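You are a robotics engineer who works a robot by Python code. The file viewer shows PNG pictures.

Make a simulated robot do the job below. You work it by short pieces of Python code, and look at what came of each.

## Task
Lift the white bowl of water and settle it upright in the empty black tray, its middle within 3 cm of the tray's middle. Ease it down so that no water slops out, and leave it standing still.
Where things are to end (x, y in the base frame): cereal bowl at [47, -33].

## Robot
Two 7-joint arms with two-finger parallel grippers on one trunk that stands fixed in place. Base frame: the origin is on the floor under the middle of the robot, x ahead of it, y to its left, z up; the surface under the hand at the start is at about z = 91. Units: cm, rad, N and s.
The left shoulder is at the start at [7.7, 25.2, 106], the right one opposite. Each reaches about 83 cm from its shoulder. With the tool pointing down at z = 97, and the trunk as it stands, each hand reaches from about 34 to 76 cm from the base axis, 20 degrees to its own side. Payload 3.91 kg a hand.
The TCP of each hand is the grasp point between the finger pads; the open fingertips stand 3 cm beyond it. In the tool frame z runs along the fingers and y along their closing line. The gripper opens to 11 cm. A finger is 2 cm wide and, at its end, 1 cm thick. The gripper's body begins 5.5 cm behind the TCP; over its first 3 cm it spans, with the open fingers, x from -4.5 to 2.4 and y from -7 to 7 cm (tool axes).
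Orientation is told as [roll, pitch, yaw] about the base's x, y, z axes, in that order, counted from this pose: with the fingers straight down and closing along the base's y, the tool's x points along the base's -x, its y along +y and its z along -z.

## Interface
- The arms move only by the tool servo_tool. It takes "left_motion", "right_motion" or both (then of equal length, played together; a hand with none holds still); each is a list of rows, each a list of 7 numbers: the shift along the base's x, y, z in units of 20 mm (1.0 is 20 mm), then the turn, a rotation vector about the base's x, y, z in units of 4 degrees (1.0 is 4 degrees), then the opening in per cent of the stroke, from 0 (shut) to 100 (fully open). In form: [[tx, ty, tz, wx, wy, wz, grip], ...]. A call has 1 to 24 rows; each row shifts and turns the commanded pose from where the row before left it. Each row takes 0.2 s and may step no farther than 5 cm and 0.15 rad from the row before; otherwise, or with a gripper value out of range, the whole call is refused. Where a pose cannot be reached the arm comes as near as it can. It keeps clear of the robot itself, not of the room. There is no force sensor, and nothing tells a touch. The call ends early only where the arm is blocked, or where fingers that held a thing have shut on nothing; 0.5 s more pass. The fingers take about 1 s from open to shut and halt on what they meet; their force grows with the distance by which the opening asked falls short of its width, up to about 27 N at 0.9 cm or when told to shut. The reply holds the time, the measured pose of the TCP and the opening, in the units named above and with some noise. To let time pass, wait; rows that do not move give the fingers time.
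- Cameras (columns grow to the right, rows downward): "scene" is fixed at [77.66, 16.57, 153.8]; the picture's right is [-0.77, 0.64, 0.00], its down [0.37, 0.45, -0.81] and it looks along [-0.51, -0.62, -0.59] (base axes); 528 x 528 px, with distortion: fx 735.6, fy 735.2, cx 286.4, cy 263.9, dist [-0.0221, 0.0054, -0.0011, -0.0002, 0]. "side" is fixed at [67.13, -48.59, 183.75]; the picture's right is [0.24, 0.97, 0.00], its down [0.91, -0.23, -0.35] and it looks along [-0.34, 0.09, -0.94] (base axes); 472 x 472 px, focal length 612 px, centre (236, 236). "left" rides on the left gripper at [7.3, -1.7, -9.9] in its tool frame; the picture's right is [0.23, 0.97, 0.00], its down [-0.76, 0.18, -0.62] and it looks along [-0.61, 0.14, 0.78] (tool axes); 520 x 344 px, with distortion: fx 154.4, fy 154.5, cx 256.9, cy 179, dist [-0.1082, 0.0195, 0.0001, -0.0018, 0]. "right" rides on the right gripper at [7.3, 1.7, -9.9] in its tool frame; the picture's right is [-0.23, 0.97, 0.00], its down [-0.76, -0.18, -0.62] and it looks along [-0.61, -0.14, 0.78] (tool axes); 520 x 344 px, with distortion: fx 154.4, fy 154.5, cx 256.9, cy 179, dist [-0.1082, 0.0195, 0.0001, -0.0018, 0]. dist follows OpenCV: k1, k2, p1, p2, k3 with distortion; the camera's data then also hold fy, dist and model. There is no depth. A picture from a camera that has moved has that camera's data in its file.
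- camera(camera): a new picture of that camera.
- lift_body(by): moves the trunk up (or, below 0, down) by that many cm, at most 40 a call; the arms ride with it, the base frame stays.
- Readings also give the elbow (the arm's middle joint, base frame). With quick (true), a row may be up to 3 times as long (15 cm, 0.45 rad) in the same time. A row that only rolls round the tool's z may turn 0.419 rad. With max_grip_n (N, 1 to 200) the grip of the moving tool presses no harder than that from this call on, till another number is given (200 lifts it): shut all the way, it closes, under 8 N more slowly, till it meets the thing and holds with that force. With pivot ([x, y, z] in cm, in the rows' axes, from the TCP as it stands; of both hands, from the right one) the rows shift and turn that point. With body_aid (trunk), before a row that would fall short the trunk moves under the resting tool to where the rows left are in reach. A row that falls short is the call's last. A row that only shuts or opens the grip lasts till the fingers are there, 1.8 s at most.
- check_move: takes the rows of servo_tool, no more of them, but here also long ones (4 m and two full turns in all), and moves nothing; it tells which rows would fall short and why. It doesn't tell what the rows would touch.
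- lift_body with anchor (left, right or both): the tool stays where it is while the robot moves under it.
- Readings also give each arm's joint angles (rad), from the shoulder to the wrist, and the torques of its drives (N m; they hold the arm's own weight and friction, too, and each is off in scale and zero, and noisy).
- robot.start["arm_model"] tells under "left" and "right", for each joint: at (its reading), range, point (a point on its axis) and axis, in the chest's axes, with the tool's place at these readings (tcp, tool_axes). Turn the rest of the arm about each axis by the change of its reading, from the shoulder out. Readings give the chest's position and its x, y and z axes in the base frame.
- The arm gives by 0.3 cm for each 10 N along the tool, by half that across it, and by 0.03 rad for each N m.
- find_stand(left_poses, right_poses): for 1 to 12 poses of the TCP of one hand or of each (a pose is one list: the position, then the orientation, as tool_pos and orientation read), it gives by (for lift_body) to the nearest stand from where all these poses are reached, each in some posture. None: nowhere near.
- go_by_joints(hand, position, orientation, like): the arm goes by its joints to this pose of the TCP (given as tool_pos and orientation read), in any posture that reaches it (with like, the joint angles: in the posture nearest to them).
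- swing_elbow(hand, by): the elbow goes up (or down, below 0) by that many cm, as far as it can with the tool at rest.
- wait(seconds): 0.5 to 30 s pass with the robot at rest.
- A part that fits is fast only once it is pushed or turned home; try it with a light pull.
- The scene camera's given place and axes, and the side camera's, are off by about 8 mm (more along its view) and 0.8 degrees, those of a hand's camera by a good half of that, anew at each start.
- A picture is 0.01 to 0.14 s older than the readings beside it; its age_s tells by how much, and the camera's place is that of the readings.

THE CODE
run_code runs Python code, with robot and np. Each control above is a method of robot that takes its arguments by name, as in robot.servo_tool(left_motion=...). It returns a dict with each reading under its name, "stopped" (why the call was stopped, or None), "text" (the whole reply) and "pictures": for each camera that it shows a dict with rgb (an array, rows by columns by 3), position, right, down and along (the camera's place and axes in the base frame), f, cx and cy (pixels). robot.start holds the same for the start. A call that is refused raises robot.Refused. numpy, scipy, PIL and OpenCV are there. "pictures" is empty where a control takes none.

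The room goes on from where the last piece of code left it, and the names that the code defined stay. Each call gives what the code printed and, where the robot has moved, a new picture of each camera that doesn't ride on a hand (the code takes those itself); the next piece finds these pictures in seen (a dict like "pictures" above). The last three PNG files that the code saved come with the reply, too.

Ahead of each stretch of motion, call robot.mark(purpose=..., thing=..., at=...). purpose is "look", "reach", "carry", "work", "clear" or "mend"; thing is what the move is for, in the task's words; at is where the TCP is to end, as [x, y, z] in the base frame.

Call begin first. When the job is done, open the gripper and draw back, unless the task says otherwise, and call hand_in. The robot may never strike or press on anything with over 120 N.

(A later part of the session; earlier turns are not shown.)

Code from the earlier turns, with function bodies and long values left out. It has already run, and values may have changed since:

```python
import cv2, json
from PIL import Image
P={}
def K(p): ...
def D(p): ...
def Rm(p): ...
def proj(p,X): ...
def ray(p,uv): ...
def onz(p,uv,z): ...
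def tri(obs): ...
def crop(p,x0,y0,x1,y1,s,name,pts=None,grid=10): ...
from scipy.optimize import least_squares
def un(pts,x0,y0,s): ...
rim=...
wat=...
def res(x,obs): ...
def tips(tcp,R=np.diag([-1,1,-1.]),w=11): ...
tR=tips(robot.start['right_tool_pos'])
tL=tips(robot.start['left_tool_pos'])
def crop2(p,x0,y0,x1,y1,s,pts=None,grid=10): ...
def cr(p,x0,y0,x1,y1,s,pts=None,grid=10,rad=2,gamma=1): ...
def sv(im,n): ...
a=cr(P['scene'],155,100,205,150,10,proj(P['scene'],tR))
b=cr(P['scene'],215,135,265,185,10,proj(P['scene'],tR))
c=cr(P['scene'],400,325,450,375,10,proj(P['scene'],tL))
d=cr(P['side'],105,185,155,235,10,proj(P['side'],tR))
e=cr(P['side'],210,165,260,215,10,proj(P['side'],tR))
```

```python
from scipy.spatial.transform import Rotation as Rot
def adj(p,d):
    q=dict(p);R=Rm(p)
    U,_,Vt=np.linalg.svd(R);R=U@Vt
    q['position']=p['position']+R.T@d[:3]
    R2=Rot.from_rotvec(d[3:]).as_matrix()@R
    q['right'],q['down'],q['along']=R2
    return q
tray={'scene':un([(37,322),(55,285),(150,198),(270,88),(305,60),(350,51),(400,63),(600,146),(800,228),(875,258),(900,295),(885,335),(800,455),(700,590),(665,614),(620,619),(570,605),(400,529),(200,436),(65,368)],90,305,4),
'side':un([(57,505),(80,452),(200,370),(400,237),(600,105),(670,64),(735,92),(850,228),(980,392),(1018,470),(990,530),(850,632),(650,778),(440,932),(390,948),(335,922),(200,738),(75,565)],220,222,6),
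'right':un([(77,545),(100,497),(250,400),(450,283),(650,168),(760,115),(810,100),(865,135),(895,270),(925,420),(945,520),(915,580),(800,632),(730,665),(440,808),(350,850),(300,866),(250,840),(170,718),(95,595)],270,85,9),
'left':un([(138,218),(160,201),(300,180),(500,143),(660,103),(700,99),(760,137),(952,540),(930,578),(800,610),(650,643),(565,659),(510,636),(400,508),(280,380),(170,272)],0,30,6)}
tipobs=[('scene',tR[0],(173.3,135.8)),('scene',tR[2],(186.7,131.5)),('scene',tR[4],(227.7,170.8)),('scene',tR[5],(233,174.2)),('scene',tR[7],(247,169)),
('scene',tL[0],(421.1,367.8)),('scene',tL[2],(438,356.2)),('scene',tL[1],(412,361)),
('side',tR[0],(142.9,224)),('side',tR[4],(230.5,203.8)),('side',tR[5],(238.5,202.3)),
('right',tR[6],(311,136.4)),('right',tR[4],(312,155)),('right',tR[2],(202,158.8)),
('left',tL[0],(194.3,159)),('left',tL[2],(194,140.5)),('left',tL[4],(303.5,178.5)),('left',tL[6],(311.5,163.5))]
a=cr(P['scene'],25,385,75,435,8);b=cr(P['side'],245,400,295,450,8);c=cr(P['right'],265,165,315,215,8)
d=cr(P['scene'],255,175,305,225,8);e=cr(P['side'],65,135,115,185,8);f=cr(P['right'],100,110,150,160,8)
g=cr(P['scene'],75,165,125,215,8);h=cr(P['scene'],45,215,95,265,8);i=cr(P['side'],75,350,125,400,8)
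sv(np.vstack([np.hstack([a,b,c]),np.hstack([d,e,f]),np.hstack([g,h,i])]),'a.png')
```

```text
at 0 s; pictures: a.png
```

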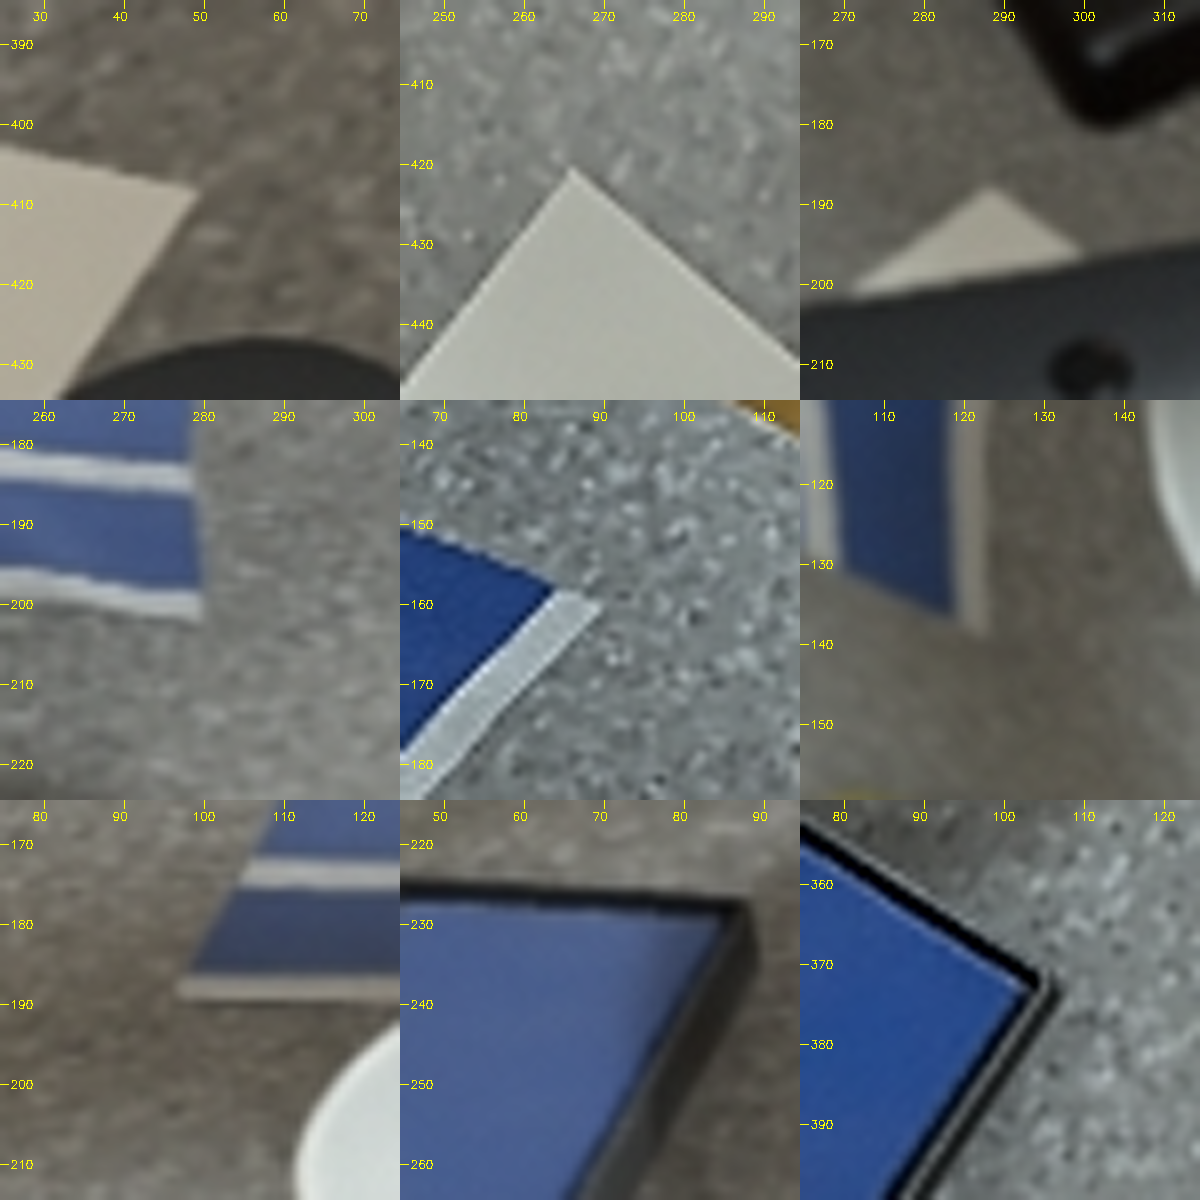

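```python
cams=['scene','side','right','left']
ptobs=[({'scene':(49.6,408.3),'side':(266,420.2),'right':(288.2,187.3),'left':(92.7,146.4)},0.03),
({'scene':(279.8,202.2),'side':(90,160.2)},0.2),
({'scene':(96.3,189.2),'right':(123,139)},0.2)]
def sdtray(X,t):
    c,s=np.cos(t[2]),np.sin(t[2]);d=X[:,:2]-t[:2]
    q=np.abs(np.c_[d@[c,s],d@[-s,c]])-(np.array(t[3:5])-t[5])
    return np.linalg.norm(np.maximum(q,0),axis=1)+np.minimum(q.max(1),0)-t[5]
def unpack(x):
    C={c:adj(P[c],x[6*i:6*i+6]) for i,c in enumerate(cams)}
    return C,x[24:28],x[28:30],x[30:37],x[37],x[38:].reshape(-1,2)
def full(x):
    C,b,w,t,zt,pts=unpack(x);o=[]
    for i,c in enumerate(cams):
        k=1 if i<2 else .6
        o+=list(x[6*i:6*i+3]/(np.array([.5,.5,.9])*k))+list(x[6*i+3:6*i+6]/(np.radians(.6)*k))
    for c,uv in rim.items():
        X=onz(C[c],uv,b[2]);o+=list((np.hypot(*(X[:,:2]-b[:2]).T)-b[3])/.1)
    for c,uv in wat.items():
        X=onz(C[c],uv,w[0]);o+=list((np.hypot(*(X[:,:2]-b[:2]).T)-w[1])/.1)
    for c,uv in tray.items():
        o+=list(sdtray(onz(C[c],uv,t[6]),t)/.2)
    for c,X,uv in tipobs:
        o+=list((proj(C[c],X)[0]-uv)/1.2)
    for (ob,dz),p in zip(ptobs,pts):
        for c,uv in ob.items(): o+=list((proj(C[c],[p[0],p[1],zt+dz])[0]-uv)/.6)
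    return np.array(o)
p0=[onz(P['scene'],ob['scene'],91)[0,:2] for ob,_ in ptobs]
x0=np.r_[np.zeros(24),34.5,-62,98,7.5,95,6,47,-33,2.,11,8,1.5,94,91,np.ravel(p0)]
s=least_squares(full,x0);X0=s.x
C,b,w,t,zt,pts=unpack(s.x)
sd=np.sqrt(np.diag(np.linalg.inv(s.jac.T@s.jac)))
np.set_printoptions(precision=3,suppress=True,linewidth=150)
print(s.x[:24].reshape(4,6));print('rim',b,sd[24:28],'wat',w,'tray',t,'zt',zt,sd[37],np.std(s.fun))
print(np.round(s.fun,1))
```

```text
[[-0.023  1.003  0.195  0.007 -0.008  0.004]
 [-0.176  0.079  1.162  0.002  0.005 -0.003]
 [-0.132  0.072 -0.673  0.    -0.004 -0.004]
 [ 0.257 -0.423  0.34  -0.001  0.    -0.007]]
rim [ 34.272 -62.073  97.489   7.552] [0.087 0.102 0.104 0.027] wat [94.284  5.967] tray [ 47.351 -33.092   1.933  10.472   7.313   2.109  93.838] zt 90.55137972487944 0.14420000906373567 0.5439703516583466
[-0.   2.   0.2  0.6 -0.7  0.4 -0.4  0.2  1.3  0.2  0.5 -0.3 -0.4  0.2 -1.2  0.1 -0.7 -0.6  0.9 -1.4  0.6 -0.2  0.  -1.1 -0.9 -0.2  0.6  0.  -0.3
 -0.3 -0.3 -0.6 -0.3  0.3  0.3 -0.7 -1.2  0.1  0.6  0.5 -0.  -1.3 -0.7 -0.   0.5  0.2 -0.2 -0.6  0.1  0.9  0.9  0.2 -0.2 -0.2 -0.1 -1.1 -0.6  0.8
  0.3  0.2  0.1 -0.6 -1.  -1.1 -0.7 -0.3  0.2  0.2  0.9  1.   1.1  0.8  0.1 -0.2 -0.3  0.3  0.9  1.4  1.6  0.4 -1.   0.3  0.3  0.1  0.3 -0.5 -0.2
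 -0.1  0.4  0.1  0.1  0.1 -0.3  0.1  0.2  0.3  0.2 -0.6 -0.4  0.3  0.4  0.9  1.   0.5 -0.   1.2  0.1 -0.2 -2.2 -0.9  0.2 -0.  -0.1 -0.6 -0.9 -0.1
  0.4  0.2  0.1  0.5  0.6  0.9  0.4  0.1  0.4  0.1  0.   0.6  0.6  0.4 -0.1 -0.1  0.6  1.   0.5 -0.1 -0.1 -0.3 -0.6 -1.   0.2  0.1  0.6  0.2 -0.1
 -0.2 -0.2 -0.2 -0.1  0.2 -0.1  0.   0.2 -0.4 -0.4  0.3  0.5  0.5 -0.5 -0.6 -0.5 -0.6 -0.6  0.1  1.2 -0.6 -0.8 -0.3 -0.5 -0.1 -0.3 -0.1 -0.6  0.3
 -0.4  0.   0.1  0.2 -0.1 -0.7 -0.4 -0.5  0.2  0.3 -0.1  0.  -0.2 -0.   0.1 -0.1 -0.1  0.4 -0.4 -0.5 -0.1 -0.4 -0.  -0.  -0.4  0.   0.4  0.5  0.4
 -0.5  0.1  0.4  0.1 -0.2 -0.1 -0.4 -0.4  0.1 -0.3 -0.4 -0.7  0.7  0.2  0.1  0.   0.2 -0.6 -0.3  0.5 -0.2 -0.2  0.4 -0.  -0.   0.4  0.3  0.3 -0.4
  0.1 -0.3  0.2  0.  -0.3 -0.1  0.4 -0.3 -0.1]
at 0 s; pictures: none, as the robot has not moved
```

```python
sil=un([(110,440),(135,505),(165,562),(215,620),(290,675),(370,710),(450,731),(540,737),(620,727),(700,700),(760,660),(830,592),(890,512),(925,442),(945,370)],100,165,8)
zs=np.arange(90.5,97.6,.5)
rr=np.array([np.hypot(*(onz(C['scene'],sil,z)[:,:2]-b[:2]).T) for z in zs])
for z,r_ in zip(zs,rr): print(z, round(r_[:8].min(),2), round(r_[7:].min(),2))
# inner floor circle
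fl=un([(378,560),(400,490),(460,425),(560,395),(660,420),(715,480),(725,540),(420,690),(385,630)],35,200,8)
for z in (90.8,91.2,91.6,92):
    X=onz(C['side'],fl,z);s_=least_squares(lambda x:np.hypot(X[:,0]-x[0],X[:,1]-x[1])-x[2],[34,-62,3]);print(z,s_.x)
th=np.linspace(0,2*np.pi,90)
def circ(c,z,r): return np.c_[c[0]+r*np.cos(th),c[1]+r*np.sin(th),z+0*th]
pts=np.vstack([circ(b,b[2],b[3]),circ(b,zt,3.3)])
sv(cr(P['scene'],100,165,230,275,8,proj(C['scene'],pts),rad=1,gamma=.6),'a.png')
# tray inner edge and floor
inn=un([(80,505),(105,455),(400,255),(640,90),(720,102),(850,252),(995,470),(965,520),(650,755),(420,920),(345,905),(200,712)],220,222,6)
print(sdtray(onz(C['side'],inn,t[6]),t))
flo=un([(140,525),(400,345),(650,178),(800,332),(910,490),(650,695),(380,880),(260,710)],220,222,6)
for z in (90.7,91,91.3): print(z,sdtray(onz(C['side'],flo,z),t))
sv(cr(P['scene'],90,305,325,480,4,grid=20,gamma=.45),'b.png')
```

```text
90.5 2.43 2.43
91.0 3.12 3.12
91.5 3.82 3.82
92.0 4.5 4.52
92.5 5.1 5.02
93.0 5.65 5.48
93.5 6.1 5.8
94.0 6.46 6.18
94.5 6.77 6.51
95.0 6.96 6.76
95.5 7.11 7.05
96.0 7.22 7.21
96.5 7.33 7.41
97.0 7.37 7.48
97.5 7.5 7.63
90.8 [ 33.611 -62.321   3.473]
91.2 [ 33.755 -62.261   3.458]
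91.6 [ 33.9   -62.202   3.443]
92 [ 34.044 -62.143   3.427]
[-0.597 -0.487 -0.506 -0.464 -0.456 -0.292 -0.596 -0.599 -0.478 -0.479 -0.487 -0.365]
90.7 [-1.823 -1.793 -1.898 -1.619 -1.962 -1.873 -1.981 -2.029]
91 [-1.882 -1.852 -1.957 -1.718 -2.059 -1.85  -1.933 -1.986]
91.3 [-1.941 -1.912 -2.015 -1.817 -2.157 -1.826 -1.885 -1.944]
at 0 s; pictures: a.png, b.png
```

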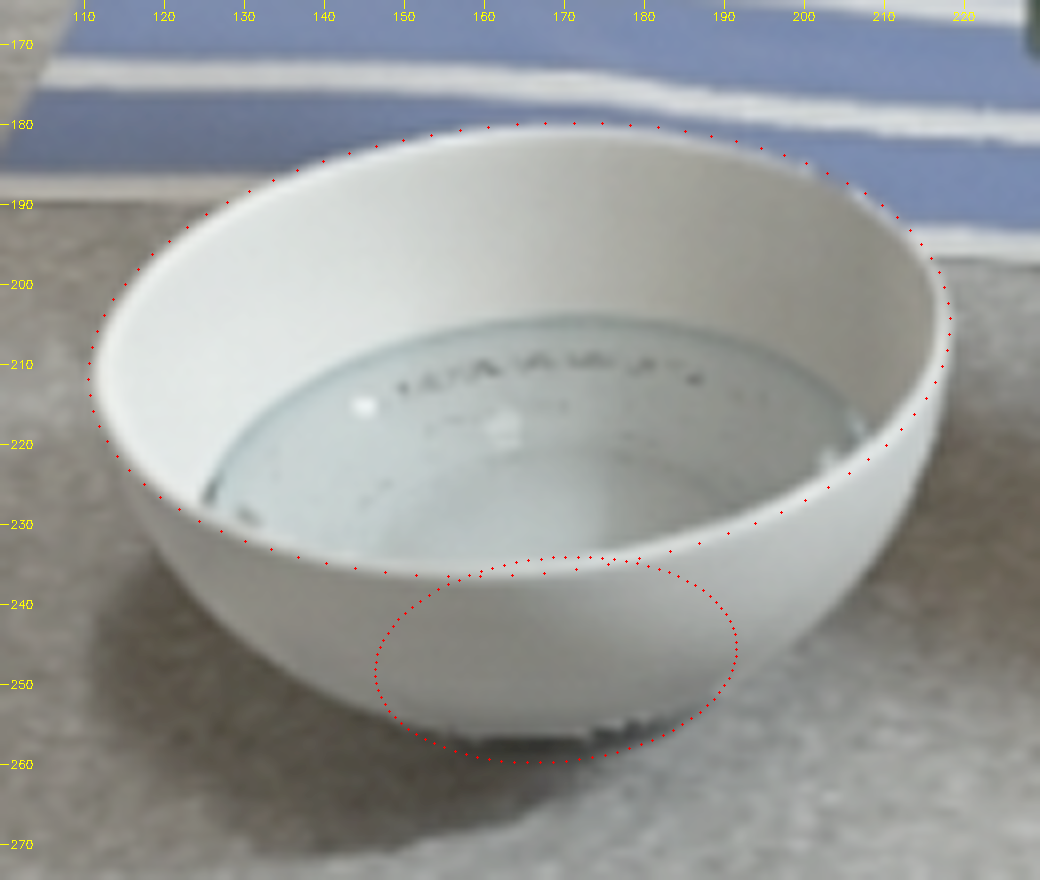

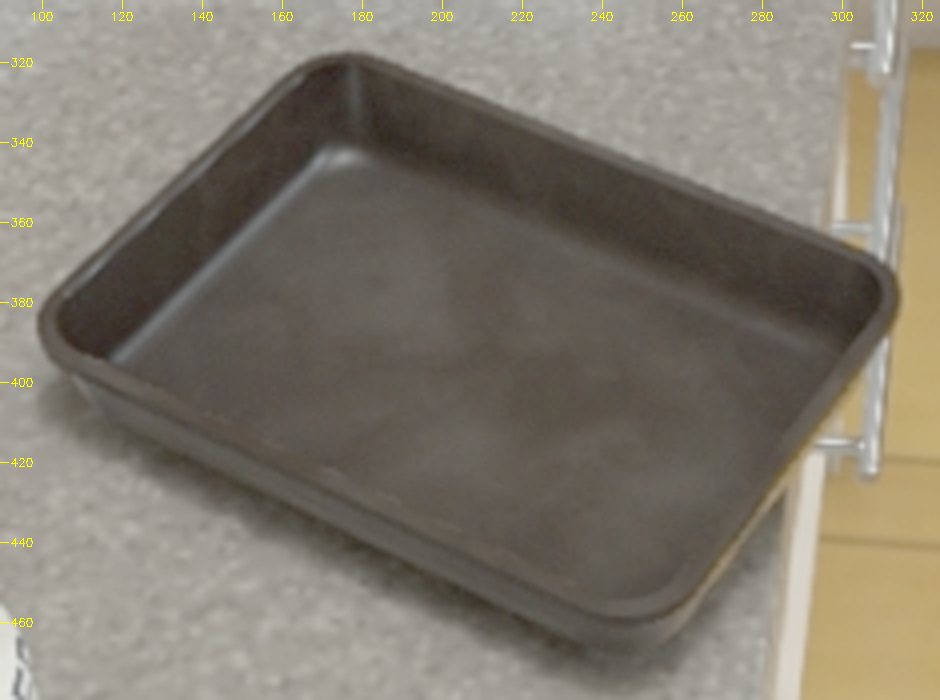

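```python
R0=np.diag([-1,1,-1.])
def Rof(o): return Rot.from_euler('xyz',o).as_matrix()@R0
def oof(R): return Rot.from_matrix(R@R0).as_euler('xyz')
def grasp(c,az,tilt=19,r=7.48,z=97.7):
    a=np.radians(az);T=np.radians(tilt);u=np.array([np.cos(a),np.sin(a),0]);k=np.array([0,0,1.])
    zt_=-u*np.sin(T)-k*np.cos(T);y=u*np.cos(T)-k*np.sin(T)
    return np.array([c[0],c[1],z])+r*u,np.c_[np.cross(y,zt_),y,zt_]
def rows_from(p0,Rr0,ps,Rs,gs):
    out=[]
    for p,R,g in zip(ps,Rs,gs):
        out.append([*((p-p0)/2),*(np.degrees(Rot.from_matrix(R@Rr0.T).as_rotvec())/4),g]);p0,Rr0=p,R
    return [[float(v) for v in r] for r in out]
pc=np.array(robot.start['right_tool_pos']);Rc=Rof(robot.start['right_orientation'])
for az in (90,111,135,180):
    pg,Rg=grasp(b,az);pp,_=grasp(t,az,z=98)
    way=[pg-7*Rg[:,2],pg,pg+[0,0,7],(pg+pp)/2+[0,0,7],pp+[0,0,7],pp,pp-9*Rg[:,2]]
    r=robot.check_move(right_motion=rows_from(pc,Rc,way,[Rg]*7,[40]*7))
    print(az,pg,oof(Rg),pp,r['text'])
```

```text
90 [ 34.272 -54.593  97.7  ] [-0.332  0.    -0.   ] [ 47.351 -25.612  98.   ] every row is in reach
111 [ 31.591 -55.089  97.7  ] [-0.332  0.     0.367] [ 44.67  -26.109  98.   ] every row is in reach
135 [ 28.982 -56.783  97.7  ] [-0.332  0.     0.785] [ 42.062 -27.803  98.   ] every row is in reach
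180 [ 26.792 -62.073  97.7  ] [-0.332  0.     1.571] [ 39.871 -33.092  98.   ] every row is in reach
at 0 s; pictures: scene, side
```

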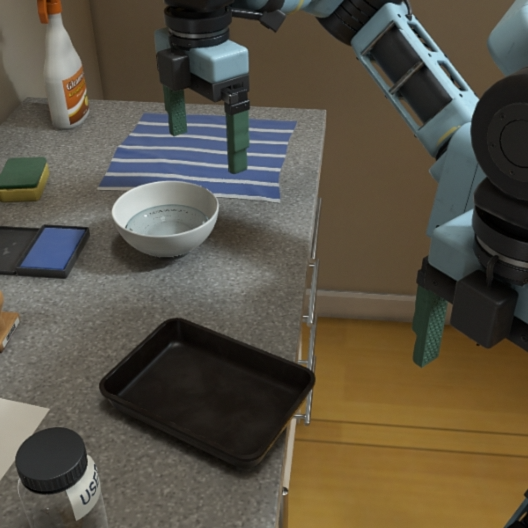

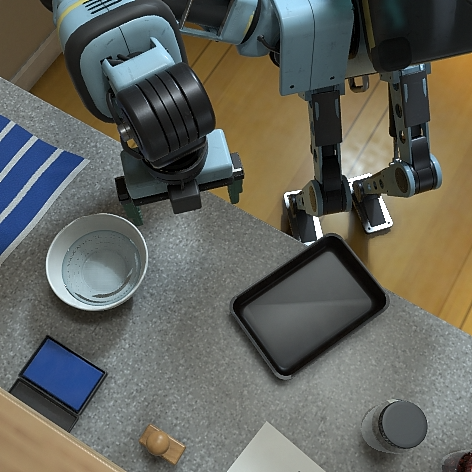

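```python
M=robot.start['arm_model']['right'];cp=np.array(robot.start['chest position']);CA=np.array(robot.start['chest axes']).T
def fk(q):
    R=np.eye(3);T=np.zeros(3);pts=[]
    for i in range(7):
        a=np.array(M['axis'][i]);a/=np.linalg.norm(a);p=np.array(M['point'][i])
        pts.append(cp+CA@(R@p+T))
        Ri=Rot.from_rotvec(a*(q[i]-M['at'][i])).as_matrix()
        T=T+R@(p-Ri@p);R=R@Ri
    return cp+CA@(R@np.array(M['tcp'])+T),CA@R@np.array(M['tool_axes']).T,np.array(pts)
print(fk(M['at']))
rg=np.array(M['range'])
def ik(p,R,q0):
    def f(q):
        a,B,_=fk(q);return np.r_[(a-p),Rot.from_matrix(B@R.T).as_rotvec()*30,(q-q0)*.5]
    s=least_squares(f,np.clip(q0,rg[:,0]+1e-3,rg[:,1]-1e-3),bounds=(rg[:,0],rg[:,1]));return s.x
for az in (90,111,125,135,160):
    pg,Rg=grasp(b,az);pp,_=grasp(t,az,z=98)
    way=[pg-7*Rg[:,2],pg,pg+[0,0,6],(pg+pp)/2+[0,0,6],pp+[0,0,6],pp,pp-9*Rg[:,2]]
    q=np.array(M['at']);print(az)
    for p in way:
        q=ik(p,Rg,q);print('  ',q,fk(q)[2][3],fk(q)[2][5])
```

```text
(array([ 35.982, -47.68 , 115.916]), array([[-1.   , -0.   ,  0.001],
       [-0.   ,  1.   , -0.   ],
       [-0.001, -0.   , -1.   ]]), array([[  7.709, -18.09 , 105.968],
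       [  7.709, -25.09 , 105.968],
       [  6.868, -33.66 , 111.026],
       [  7.66 , -53.25 , 123.955],
       [ 16.825, -53.16 , 128.597],
       [ 35.969, -47.68 , 134.911],
       [ 35.974, -47.68 , 129.412]]))
90
   [ 0.954  2.064 -0.178  2.08   1.777 -1.674  0.351] [  4.651 -54.658 121.228] [ 34.292 -46.129 122.288]
   [ 0.994  2.034 -0.414  2.117  1.646 -1.515  0.357] [  4.488 -55.407 119.644] [ 34.282 -48.409 115.664]
   [ 0.98   2.09  -0.267  2.04   1.76  -1.617  0.28 ] [  3.993 -54.383 121.608] [ 34.271 -48.41  121.658]
   [ 0.428  2.42   0.216  2.076  2.053 -1.384  0.595] [ 14.108 -46.582 130.741] [ 40.805 -33.931 121.813]
   [-0.066  2.566  0.827  1.861  2.072 -1.562  0.916] [ 26.536 -41.361 128.269] [ 47.339 -19.454 121.962]
   [-0.153  2.565  0.782  1.936  1.986 -1.443  0.998] [ 28.446 -41.462 126.425] [ 47.356 -19.43  115.962]
   [-0.18   2.566  1.055  1.798  2.045 -1.724  0.995] [ 28.702 -41.021 126.512] [ 47.345 -16.512 124.468]
111
   [ 1.237  2.204 -0.464  2.198  1.807 -1.49  -0.083] [ -1.777 -52.706 122.214] [ 28.587 -47.182 122.291]
   [ 1.222  2.157 -0.663  2.219  1.647 -1.335 -0.052] [ -0.717 -53.838 120.769] [ 29.382 -49.317 115.665]
   [ 1.218  2.193 -0.502  2.139  1.778 -1.458 -0.135] [ -1.267 -52.967 122.055] [ 29.375 -49.316 121.657]
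   [ 0.63   2.43   0.06   2.225  2.021 -1.244  0.243] [  9.079 -46.677 131.437] [ 35.908 -34.841 121.814]
   [ 0.128  2.566  0.678  2.045  2.075 -1.372  0.596] [ 22.085 -41.635 131.19 ] [ 42.447 -20.359 121.963]
   [ 0.021  2.566  0.644  2.124  1.952 -1.261  0.712] [ 24.728 -41.702 129.44 ] [ 42.46  -20.337 115.964]
   [ 0.092  2.566  0.831  2.021  2.107 -1.485  0.659] [ 22.794 -41.353 130.958] [ 41.404 -17.605 124.467]
125
   [ 1.387  2.284 -0.617  2.224  1.835 -1.398 -0.419] [ -5.604 -51.4   121.687] [ 25.159 -49.003 122.293]
   [ 1.36   2.222 -0.805  2.241  1.666 -1.244 -0.374] [ -3.995 -52.876 120.372] [ 26.44  -50.88  115.665]
   [ 1.354  2.249 -0.634  2.16   1.802 -1.378 -0.451] [ -4.401 -52.128 121.422] [ 26.435 -50.879 121.657]
   [ 0.774  2.403 -0.052  2.293  1.993 -1.185 -0.021] [  5.571 -47.601 130.569] [ 32.966 -36.405 121.814]
   [ 0.268  2.566  0.558  2.152  2.082 -1.234  0.349] [ 18.58  -41.88  132.735] [ 39.508 -21.919 121.964]
   [ 0.15   2.566  0.529  2.235  1.93  -1.121  0.492] [ 21.681 -41.944 131.212] [ 39.52  -21.901 115.965]
   [ 0.279  2.566  0.676  2.15   2.141 -1.325  0.394] [ 18.127 -41.639 133.063] [ 37.835 -19.5   124.466]
135
   [ 1.48   2.323 -0.71   2.213  1.861 -1.358 -0.676] [ -7.793 -50.724 120.771] [ 23.032 -50.787 122.295]
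   [ 1.452  2.255 -0.894  2.233  1.694 -1.201 -0.624] [ -5.999 -52.359 119.57 ] [ 24.615 -52.411 115.665]
   [ 1.441  2.275 -0.716  2.151  1.828 -1.343 -0.692] [ -6.224 -51.734 120.544] [ 24.61  -52.409 121.657]
   [ 0.886  2.362 -0.137  2.323  1.973 -1.172 -0.224] [  3.177 -48.777 129.097] [ 31.14  -37.937 121.814]
   [ 0.368  2.566  0.464  2.216  2.091 -1.134  0.151] [ 15.973 -42.088 133.524] [ 37.685 -23.448 121.964]
   [ 0.244  2.566  0.434  2.302  1.917 -1.017  0.314] [ 19.336 -42.156 132.238] [ 37.695 -23.432 115.966]
   [ 0.401  2.551  0.573  2.228  2.154 -1.23   0.19 ] [ 14.884 -42.257 133.723] [ 35.619 -21.358 124.465]
160
   [ 1.654  2.346 -0.879  2.091  1.946 -1.357 -1.33 ] [-10.572 -50.484 117.692] [ 19.324 -56.604 122.298]
   [ 1.64   2.281 -1.058  2.126  1.811 -1.188 -1.284] [ -8.939 -52.023 116.644] [ 21.435 -57.399 115.665]
   [ 1.611  2.283 -0.868  2.048  1.917 -1.339 -1.312] [ -8.651 -51.766 117.684] [ 21.432 -57.397 121.657]
   [ 1.228  2.177 -0.375  2.315  1.925 -1.277 -0.764] [ -1.186 -53.069 121.923] [ 27.961 -42.926 121.81 ]
   [ 0.579  2.537  0.223  2.311  2.136 -0.936 -0.422] [ 10.264 -43.447 133.772] [ 34.506 -28.433 121.965]
   [ 0.457  2.566  0.163  2.403  1.934 -0.762 -0.246] [ 13.717 -42.806 133.655] [ 34.518 -28.42  115.968]
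   [ 0.68   2.502  0.28   2.345  2.2   -1.044 -0.413] [  7.485 -44.29  133.315] [ 31.76  -27.413 124.464]
at 0 s; pictures: none, as the robot has not moved
```

```python
AZ=115
pg,Rg=grasp(b,AZ)
def mj(n):
    s=np.arange(1,n+1)/n;return 10*s**3-15*s**4+6*s**5
def sm(n):
    s=np.arange(1,n+1)/n;return (1-np.cos(np.pi*s))/2
def bez(ctrl,s):
    pts=[np.array(c,float) for c in ctrl]
    while len(pts)>1: pts=[(1-s)*a+s*b_ for a,b_ in zip(pts[:-1],pts[1:])]
    return pts[0]
cmd={'p':pc.copy(),'R':Rc.copy(),'g':100.}
def play(ps,Rs,gs,**kw):
    rows=rows_from(cmd['p'],cmd['R'],ps,Rs,gs)
    r=robot.servo_tool(right_motion=rows,**kw)
    cmd.update(p=np.array(ps[-1]),R=Rs[-1],g=gs[-1])
    print('stopped',r['stopped'],'cmd',cmd['p'],oof(cmd['R']))
    for k in r:
        if k.startswith('right') or k in('clock','chest position','left_tool_pos'): print(' ',k,r[k])
    return r
def move(ctrl,n,R=None,g=None,prof=sm,**kw):
    R=cmd['R'] if R is None else R;g=cmd['g'] if g is None else g
    S=prof(n);rv=Rot.from_matrix(R@cmd['R'].T).as_rotvec()
    return play([bez([cmd['p']]+list(ctrl),s) for s in S],[Rot.from_rotvec(rv*s).as_matrix()@cmd['R'] for s in S],[cmd['g']+(g-cmd['g'])*s for s in S],**kw)
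robot.mark(purpose='reach',thing='white bowl of water',at=[float(v) for v in pg])
pre=pg-5.5*Rg[:,2]
r=move([pre-5*Rg[:,2],pre],9,R=Rg,g=36)
H1=robot.camera(camera='right')['pictures']['right']
dR=X0[12:18]
sv(cr(H1,100,0,400,250,4,proj(adj(H1,dR),np.vstack([circ(b,b[2],b[3]),circ(b,w[0],w[1])])),grid=20,rad=1),'a.png')
```

```text
stopped None cmd [ 30.354 -53.671 102.9  ] [-0.332  0.     0.436]
  clock 2.3
  left_tool_pos [43.23, -1.79, 116.53]
  right_tool_pos [30.27, -53.79, 102.99]
  right_orientation [-0.328, 0.0, 0.435]
  right_gripper_width 4.13
  right_joint angles [1.393, 2.126, -0.576, 2.218, 1.735, -1.546, -0.15]
  right_joint torques [0.85, 9.55, 7.34, -3.35, -0.19, -0.11, 0.03]
  right_elbow [-2.27, -54.12, 118.62]
  right joints allow a turn about the tool's z of [3.316, -2.793]
  chest position [6.03, 0.1, 107.02]
at 2 s; pictures: scene, side, a.png
```

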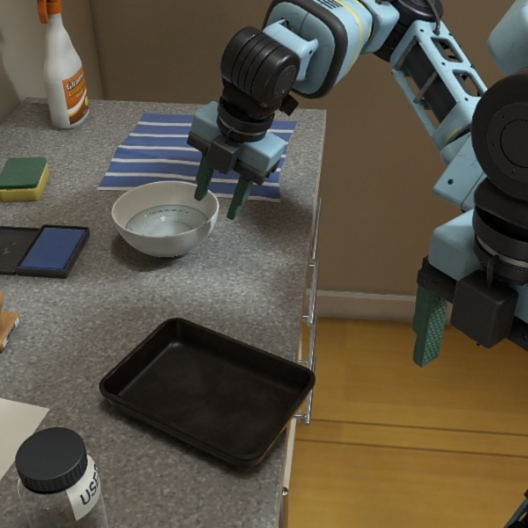

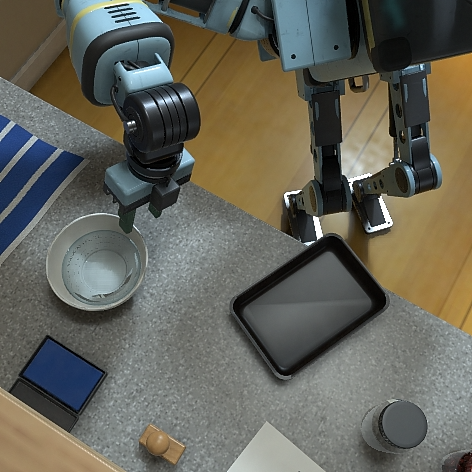

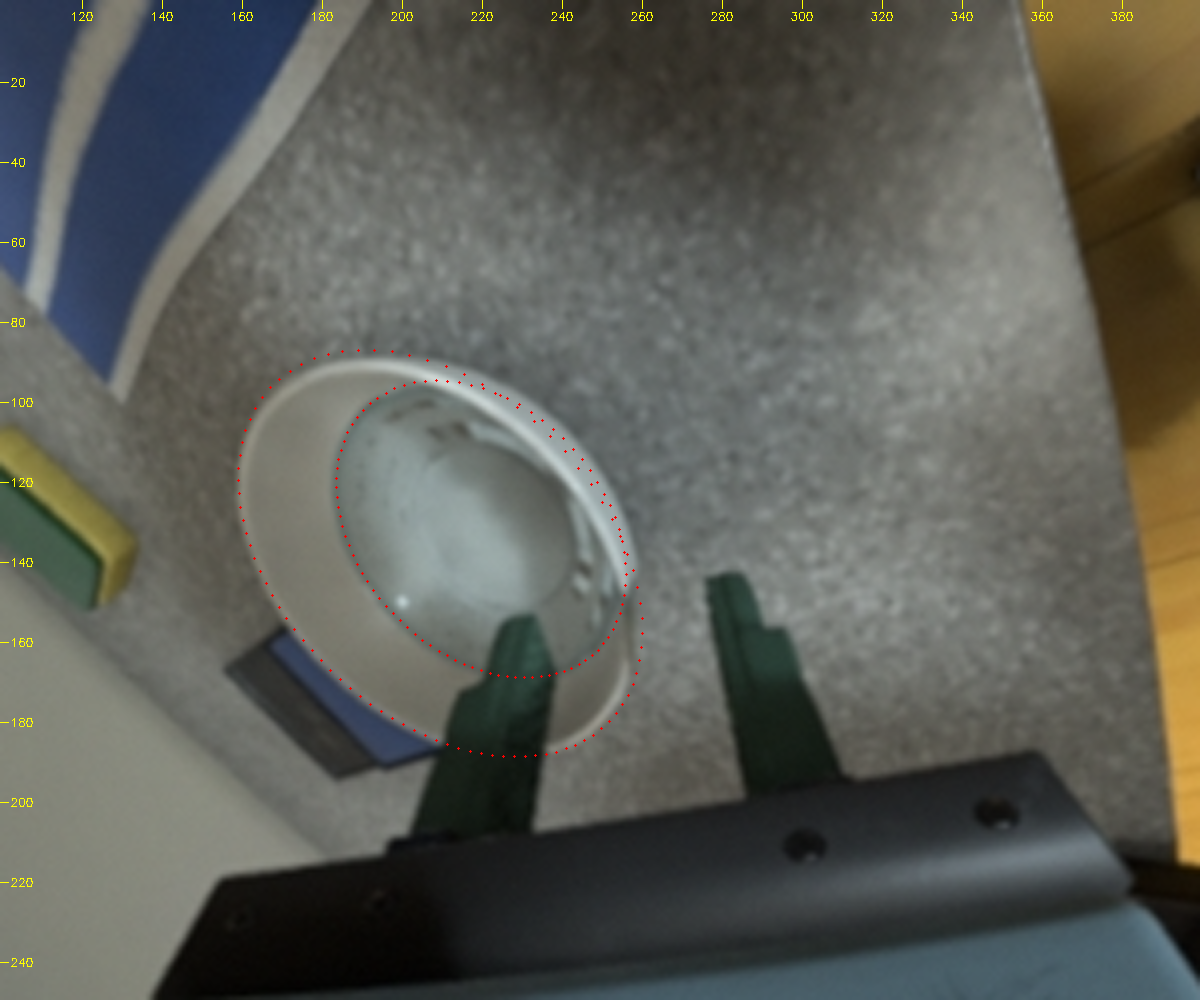

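```python
r1=robot.camera(camera='right');H1=r1['pictures']['right'];print(r1['text'])
p1=np.array(r['right_tool_pos']);R1=Rof(r['right_orientation'])
if 'right_tool_pos' in r1: p1=np.array(r1['right_tool_pos']);R1=Rof(r1['right_orientation'])
t1=tips(p1,R1,4.13)
S1=dict(seen)
sv(cr(H1,150,80,300,200,8,proj(adj(H1,dR),t1)),'a.png')
sv(np.hstack([cr(S1['scene'],185,170,255,230,10,proj(C['scene'],t1)),cr(S1['side'],105,185,175,245,10,proj(C['side'],t1))]),'b.png')
for i,x in enumerate(t1): print(i,proj(C['scene'],x),proj(C['side'],x),proj(adj(H1,dR),x))
```

```text
taken
0 [[198.392 199.531]] [[130.907 230.584]] [[239.716 168.081]]
1 [[192.213 195.885]] [[125.129 233.699]] [[230.769 169.882]]
2 [[205.916 192.688]] [[122.808 220.562]] [[233.763 151.791]]
3 [[199.816 189.104]] [[117.02  223.599]] [[224.206 153.905]]
4 [[224.094 214.698]] [[154.08  218.093]] [[278.404 160.418]]
5 [[230.362 218.397]] [[159.529 215.156]] [[288.087 158.53 ]]
6 [[231.287 207.597]] [[146.027 208.379]] [[275.319 142.918]]
7 [[237.474 211.232]] [[151.488 205.514]] [[285.758 140.771]]
at 2 s; pictures: a.png, b.png
```

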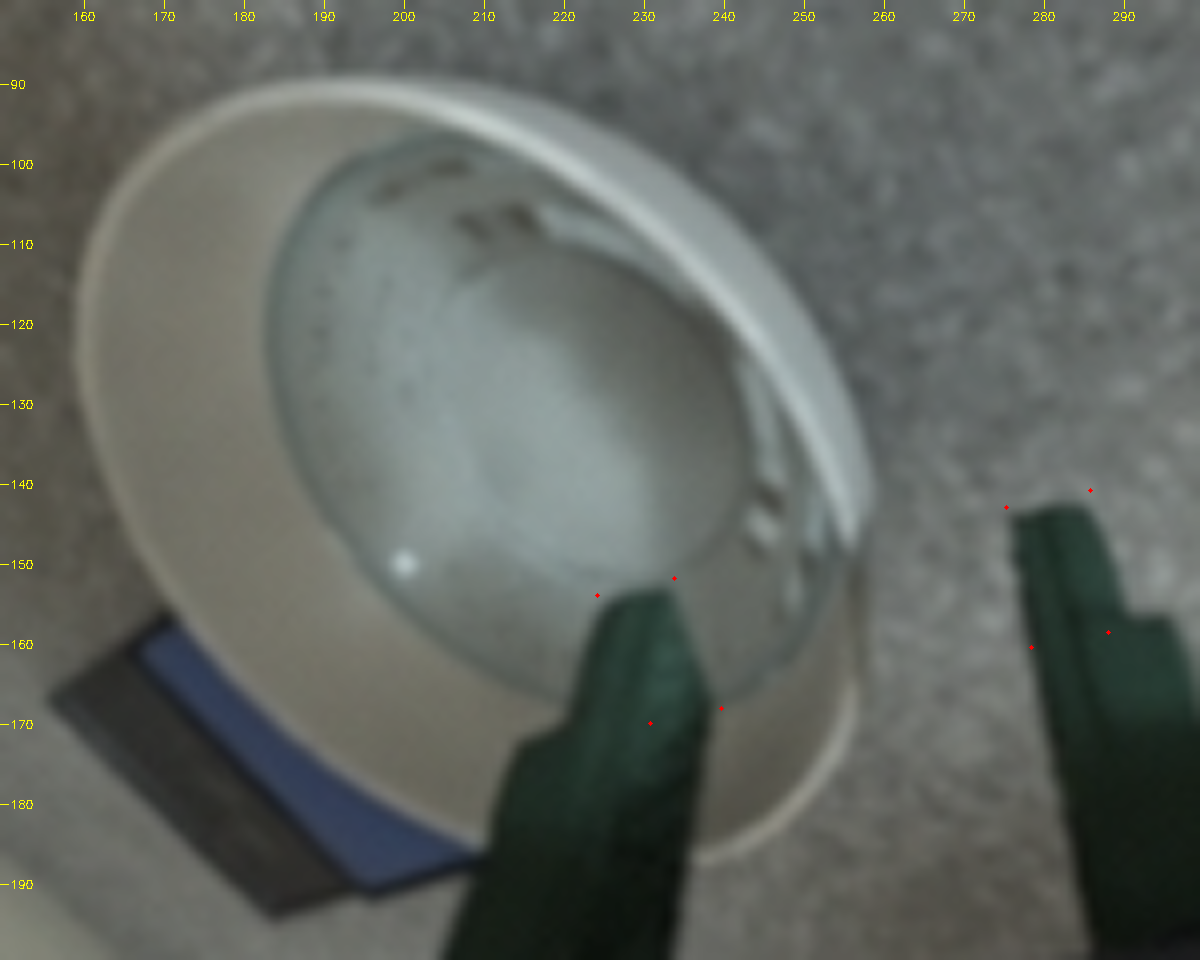

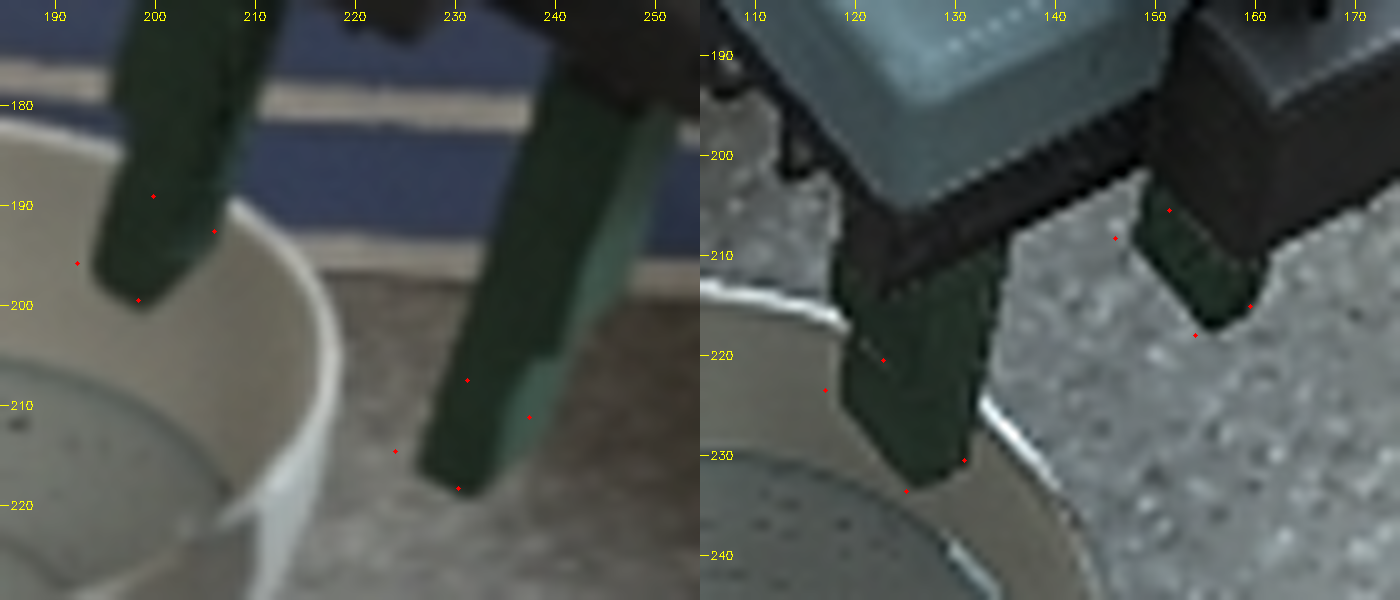

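```python
# rim crest (middle of the bright band) in close view
crest=un([(85,340),(105,230),(175,147),(270,100),(370,92),(470,117),(580,175),(680,258),(770,365),(825,460),(850,540),(850,700),(820,785),(770,835),(710,857),(100,460),(150,570),(230,675),(330,765),(430,822)],150,80,8)
tip2=[('scene',t1[0],(198.7,200.5)),('scene',t1[4],(225.8,216.5)),('side',t1[0],(131.3,231)),('side',t1[4],(155.3,217.8)),('side',t1[6],(147.3,208.3))]
def full2(x):
    C,b,w,t,zt,pts=unpack(x);h=adj(H1,x[12:18])
    X=onz(h,crest,b[2]);o=list((np.hypot(*(X[:,:2]-b[:2]).T)-(b[3]-.22))/.1)
    for c,X,uv in tip2: o+=list((proj(C[c],X)[0]-uv)/1.2)
    for X,uv in [(t1[6],(275.8,143.8)),(t1[2],(233,152.8)),(t1[0],(238.7,168))]: o+=list((proj(h,X)[0]-uv)/1.2)
    o+=list((proj(h,[*pts[2],zt+.2])[0]-(131,100.5))/1.)
    return np.r_[full(x),o]
s=least_squares(full2,X0);X1=s.x
C,b,w,t,zt,pts=unpack(X1);dR=X1[12:18]
print(X1[:24].reshape(4,6));print('rim',b,'wat',w,'tray',t,'zt',zt,np.std(s.fun));print(np.round(s.fun[-38:],1))
```

```text
[[ 0.252  1.171  0.469  0.004 -0.004  0.004]
 [-0.163  0.073  1.266  0.002  0.006  0.   ]
 [-0.081 -0.015 -0.699  0.006 -0.005  0.001]
 [ 0.273 -0.419  0.317 -0.001  0.001 -0.006]]
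rim [ 34.402 -62.017  97.696   7.527] wat [94.513  5.941] tray [ 47.335 -33.104   1.936  10.445   7.297   2.092  93.962] zt 90.77918881450397 0.5852866064393376
[-0.7 -0.7 -1.3 -0.5  0.3  0.4  0.2 -0.1 -0.1  0.2 -0.2 -1.1  0.   0.3 -1.   0.9  1.3  0.9  0.7 -0.6  0.2 -0.3 -0.9 -1.  -0.4 -0.5 -1.   0.1 -1.
 -0.1 -0.8 -0.6  0.2 -0.9  0.4 -0.  -0.4 -0.1]
at 2 s; pictures: none, as the robot has not moved
```

```python
pg,Rg=grasp(b,AZ,r=7.47,z=97.85)
robot.mark(purpose='reach',thing='white bowl of water',at=[float(v) for v in pg])
S=sm(6);ps=[bez([cmd['p'],pg],s_) for s_ in S];gs=[36-8*s_ for s_ in S]
ps+=[pg]*2;gs+=[14,0]
r=play(ps,[Rg]*len(ps),gs)
H2=robot.camera(camera='right')['pictures']['right']
S2={c:robot.camera(camera=c)['pictures'][c] for c in ('scene','side')}
rimpts=np.vstack([circ(b,b[2],b[3]),circ(b,w[0],w[1])])
sv(cr(H2,100,60,340,260,4,proj(adj(H2,dR),rimpts),grid=20,rad=1),'a.png')
sv(np.hstack([cr(S2['scene'],100,160,230,285,6,proj(C['scene'],rimpts),rad=1),cr(S2['side'],35,200,160,325,6,proj(C['side'],rimpts),rad=1)]),'b.png')
rG=r
```

```text
stopped None cmd [ 31.246 -55.247  97.85 ] [-0.332  0.     0.436]
  clock 4.7
  left_tool_pos [43.23, -1.79, 116.53]
  right_tool_pos [31.28, -55.48, 97.85]
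  right_orientation [-0.319, -0.001, 0.438]
  right_gripper_width 1.12
  right_joint angles [1.382, 2.105, -0.744, 2.218, 1.625, -1.415, -0.148]
  right_joint torques [1.17, 10.8, 7.81, -3.04, -0.54, -0.17, -0.06]
  right_elbow [-1.88, -54.98, 117.86]
  right joints allow a turn about the tool's z of [3.142, -2.793]
  chest position [6.03, 0.1, 107.01]
at 5 s; pictures: scene, side, a.png, b.png
```

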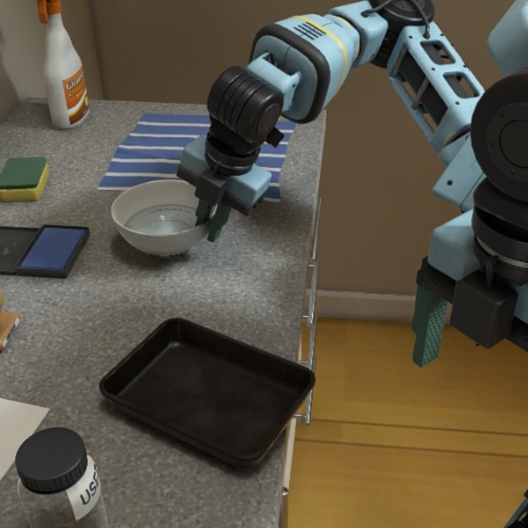

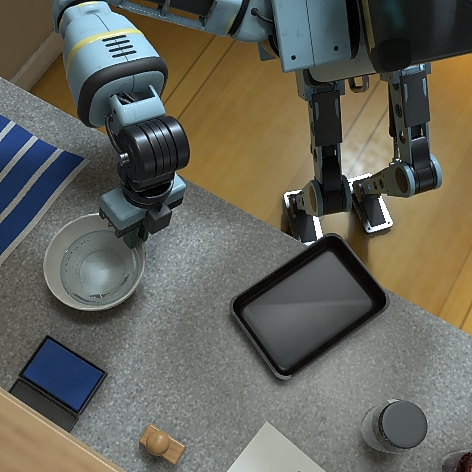

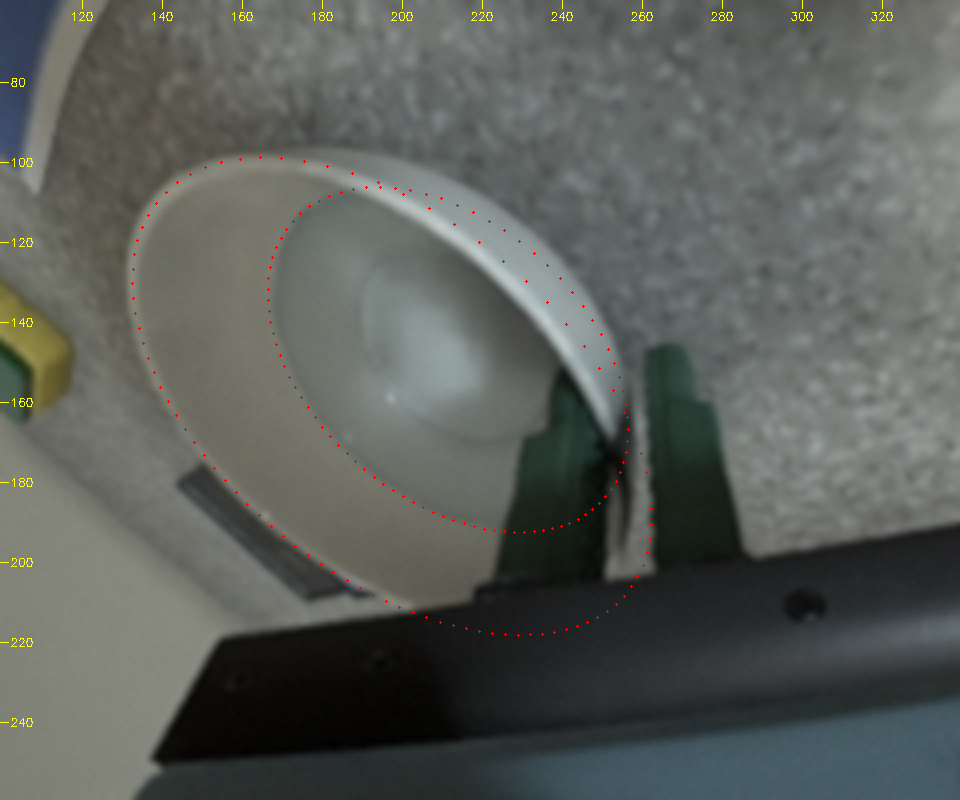

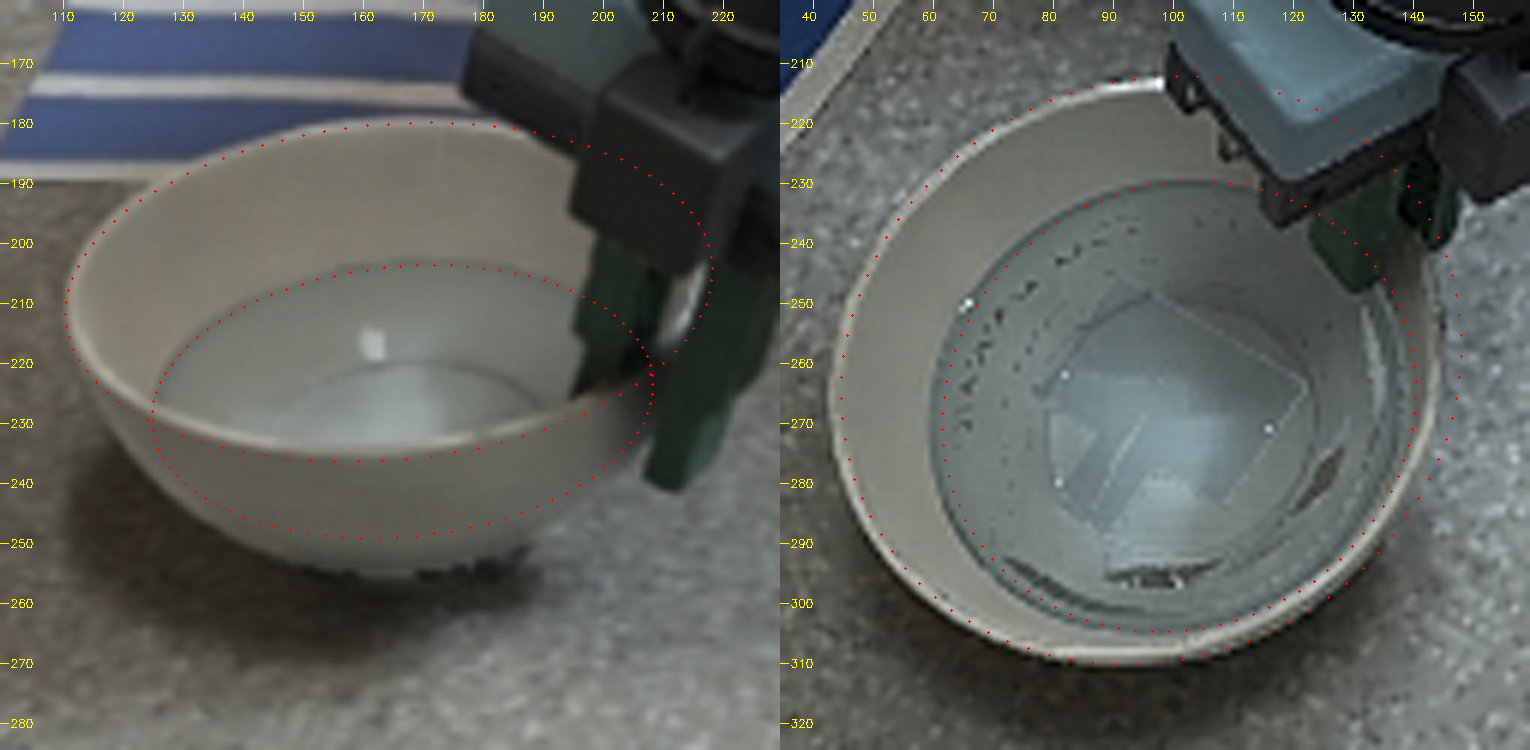

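```python
off=np.array([b[0]+.05,b[1]-.35])-pg[:2]
pp=np.array([*(t[:2]-off),pg[2]+.3])
robot.mark(purpose='carry',thing='white bowl of water',at=[float(v) for v in pp])
r=move([pg+[0,0,3.0]],7)
def look():
    return {c:robot.camera(camera=c)['pictures'][c] for c in ('scene','side','right')}
L3=look()
d3=np.array(r['right_tool_pos'])-np.array(rG['right_tool_pos'])+[.05,-.35,0]
sv(cr(L3['right'],100,60,340,260,4,proj(adj(L3['right'],dR),rimpts+d3),grid=20,rad=1),'a.png')
sv(np.hstack([cr(L3['scene'],100,145,230,270,6,proj(C['scene'],rimpts+d3),rad=1),cr(L3['side'],30,195,155,320,6,proj(C['side'],rimpts+d3),rad=1)]),'b.png')
r3=r
```

```text
stopped None cmd [ 31.246 -55.247 100.85 ] [-0.332  0.     0.436]
  clock 6.9
  left_tool_pos [43.24, -1.83, 116.53]
  right_tool_pos [31.19, -55.12, 100.84]
  right_orientation [-0.328, 0.001, 0.437]
  right_gripper_width 1.12
  right_joint angles [1.372, 2.107, -0.637, 2.194, 1.679, -1.492, -0.164]
  right_joint torques [3.46, 12.14, 8.91, -3.63, -1.01, 0.09, -0.04]
  right_elbow [-1.65, -54.97, 118.33]
  right joints allow a turn about the tool's z of [3.142, -2.793]
  chest position [6.04, 0.08, 107.01]
at 7 s; pictures: scene, side, a.png, b.png
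```

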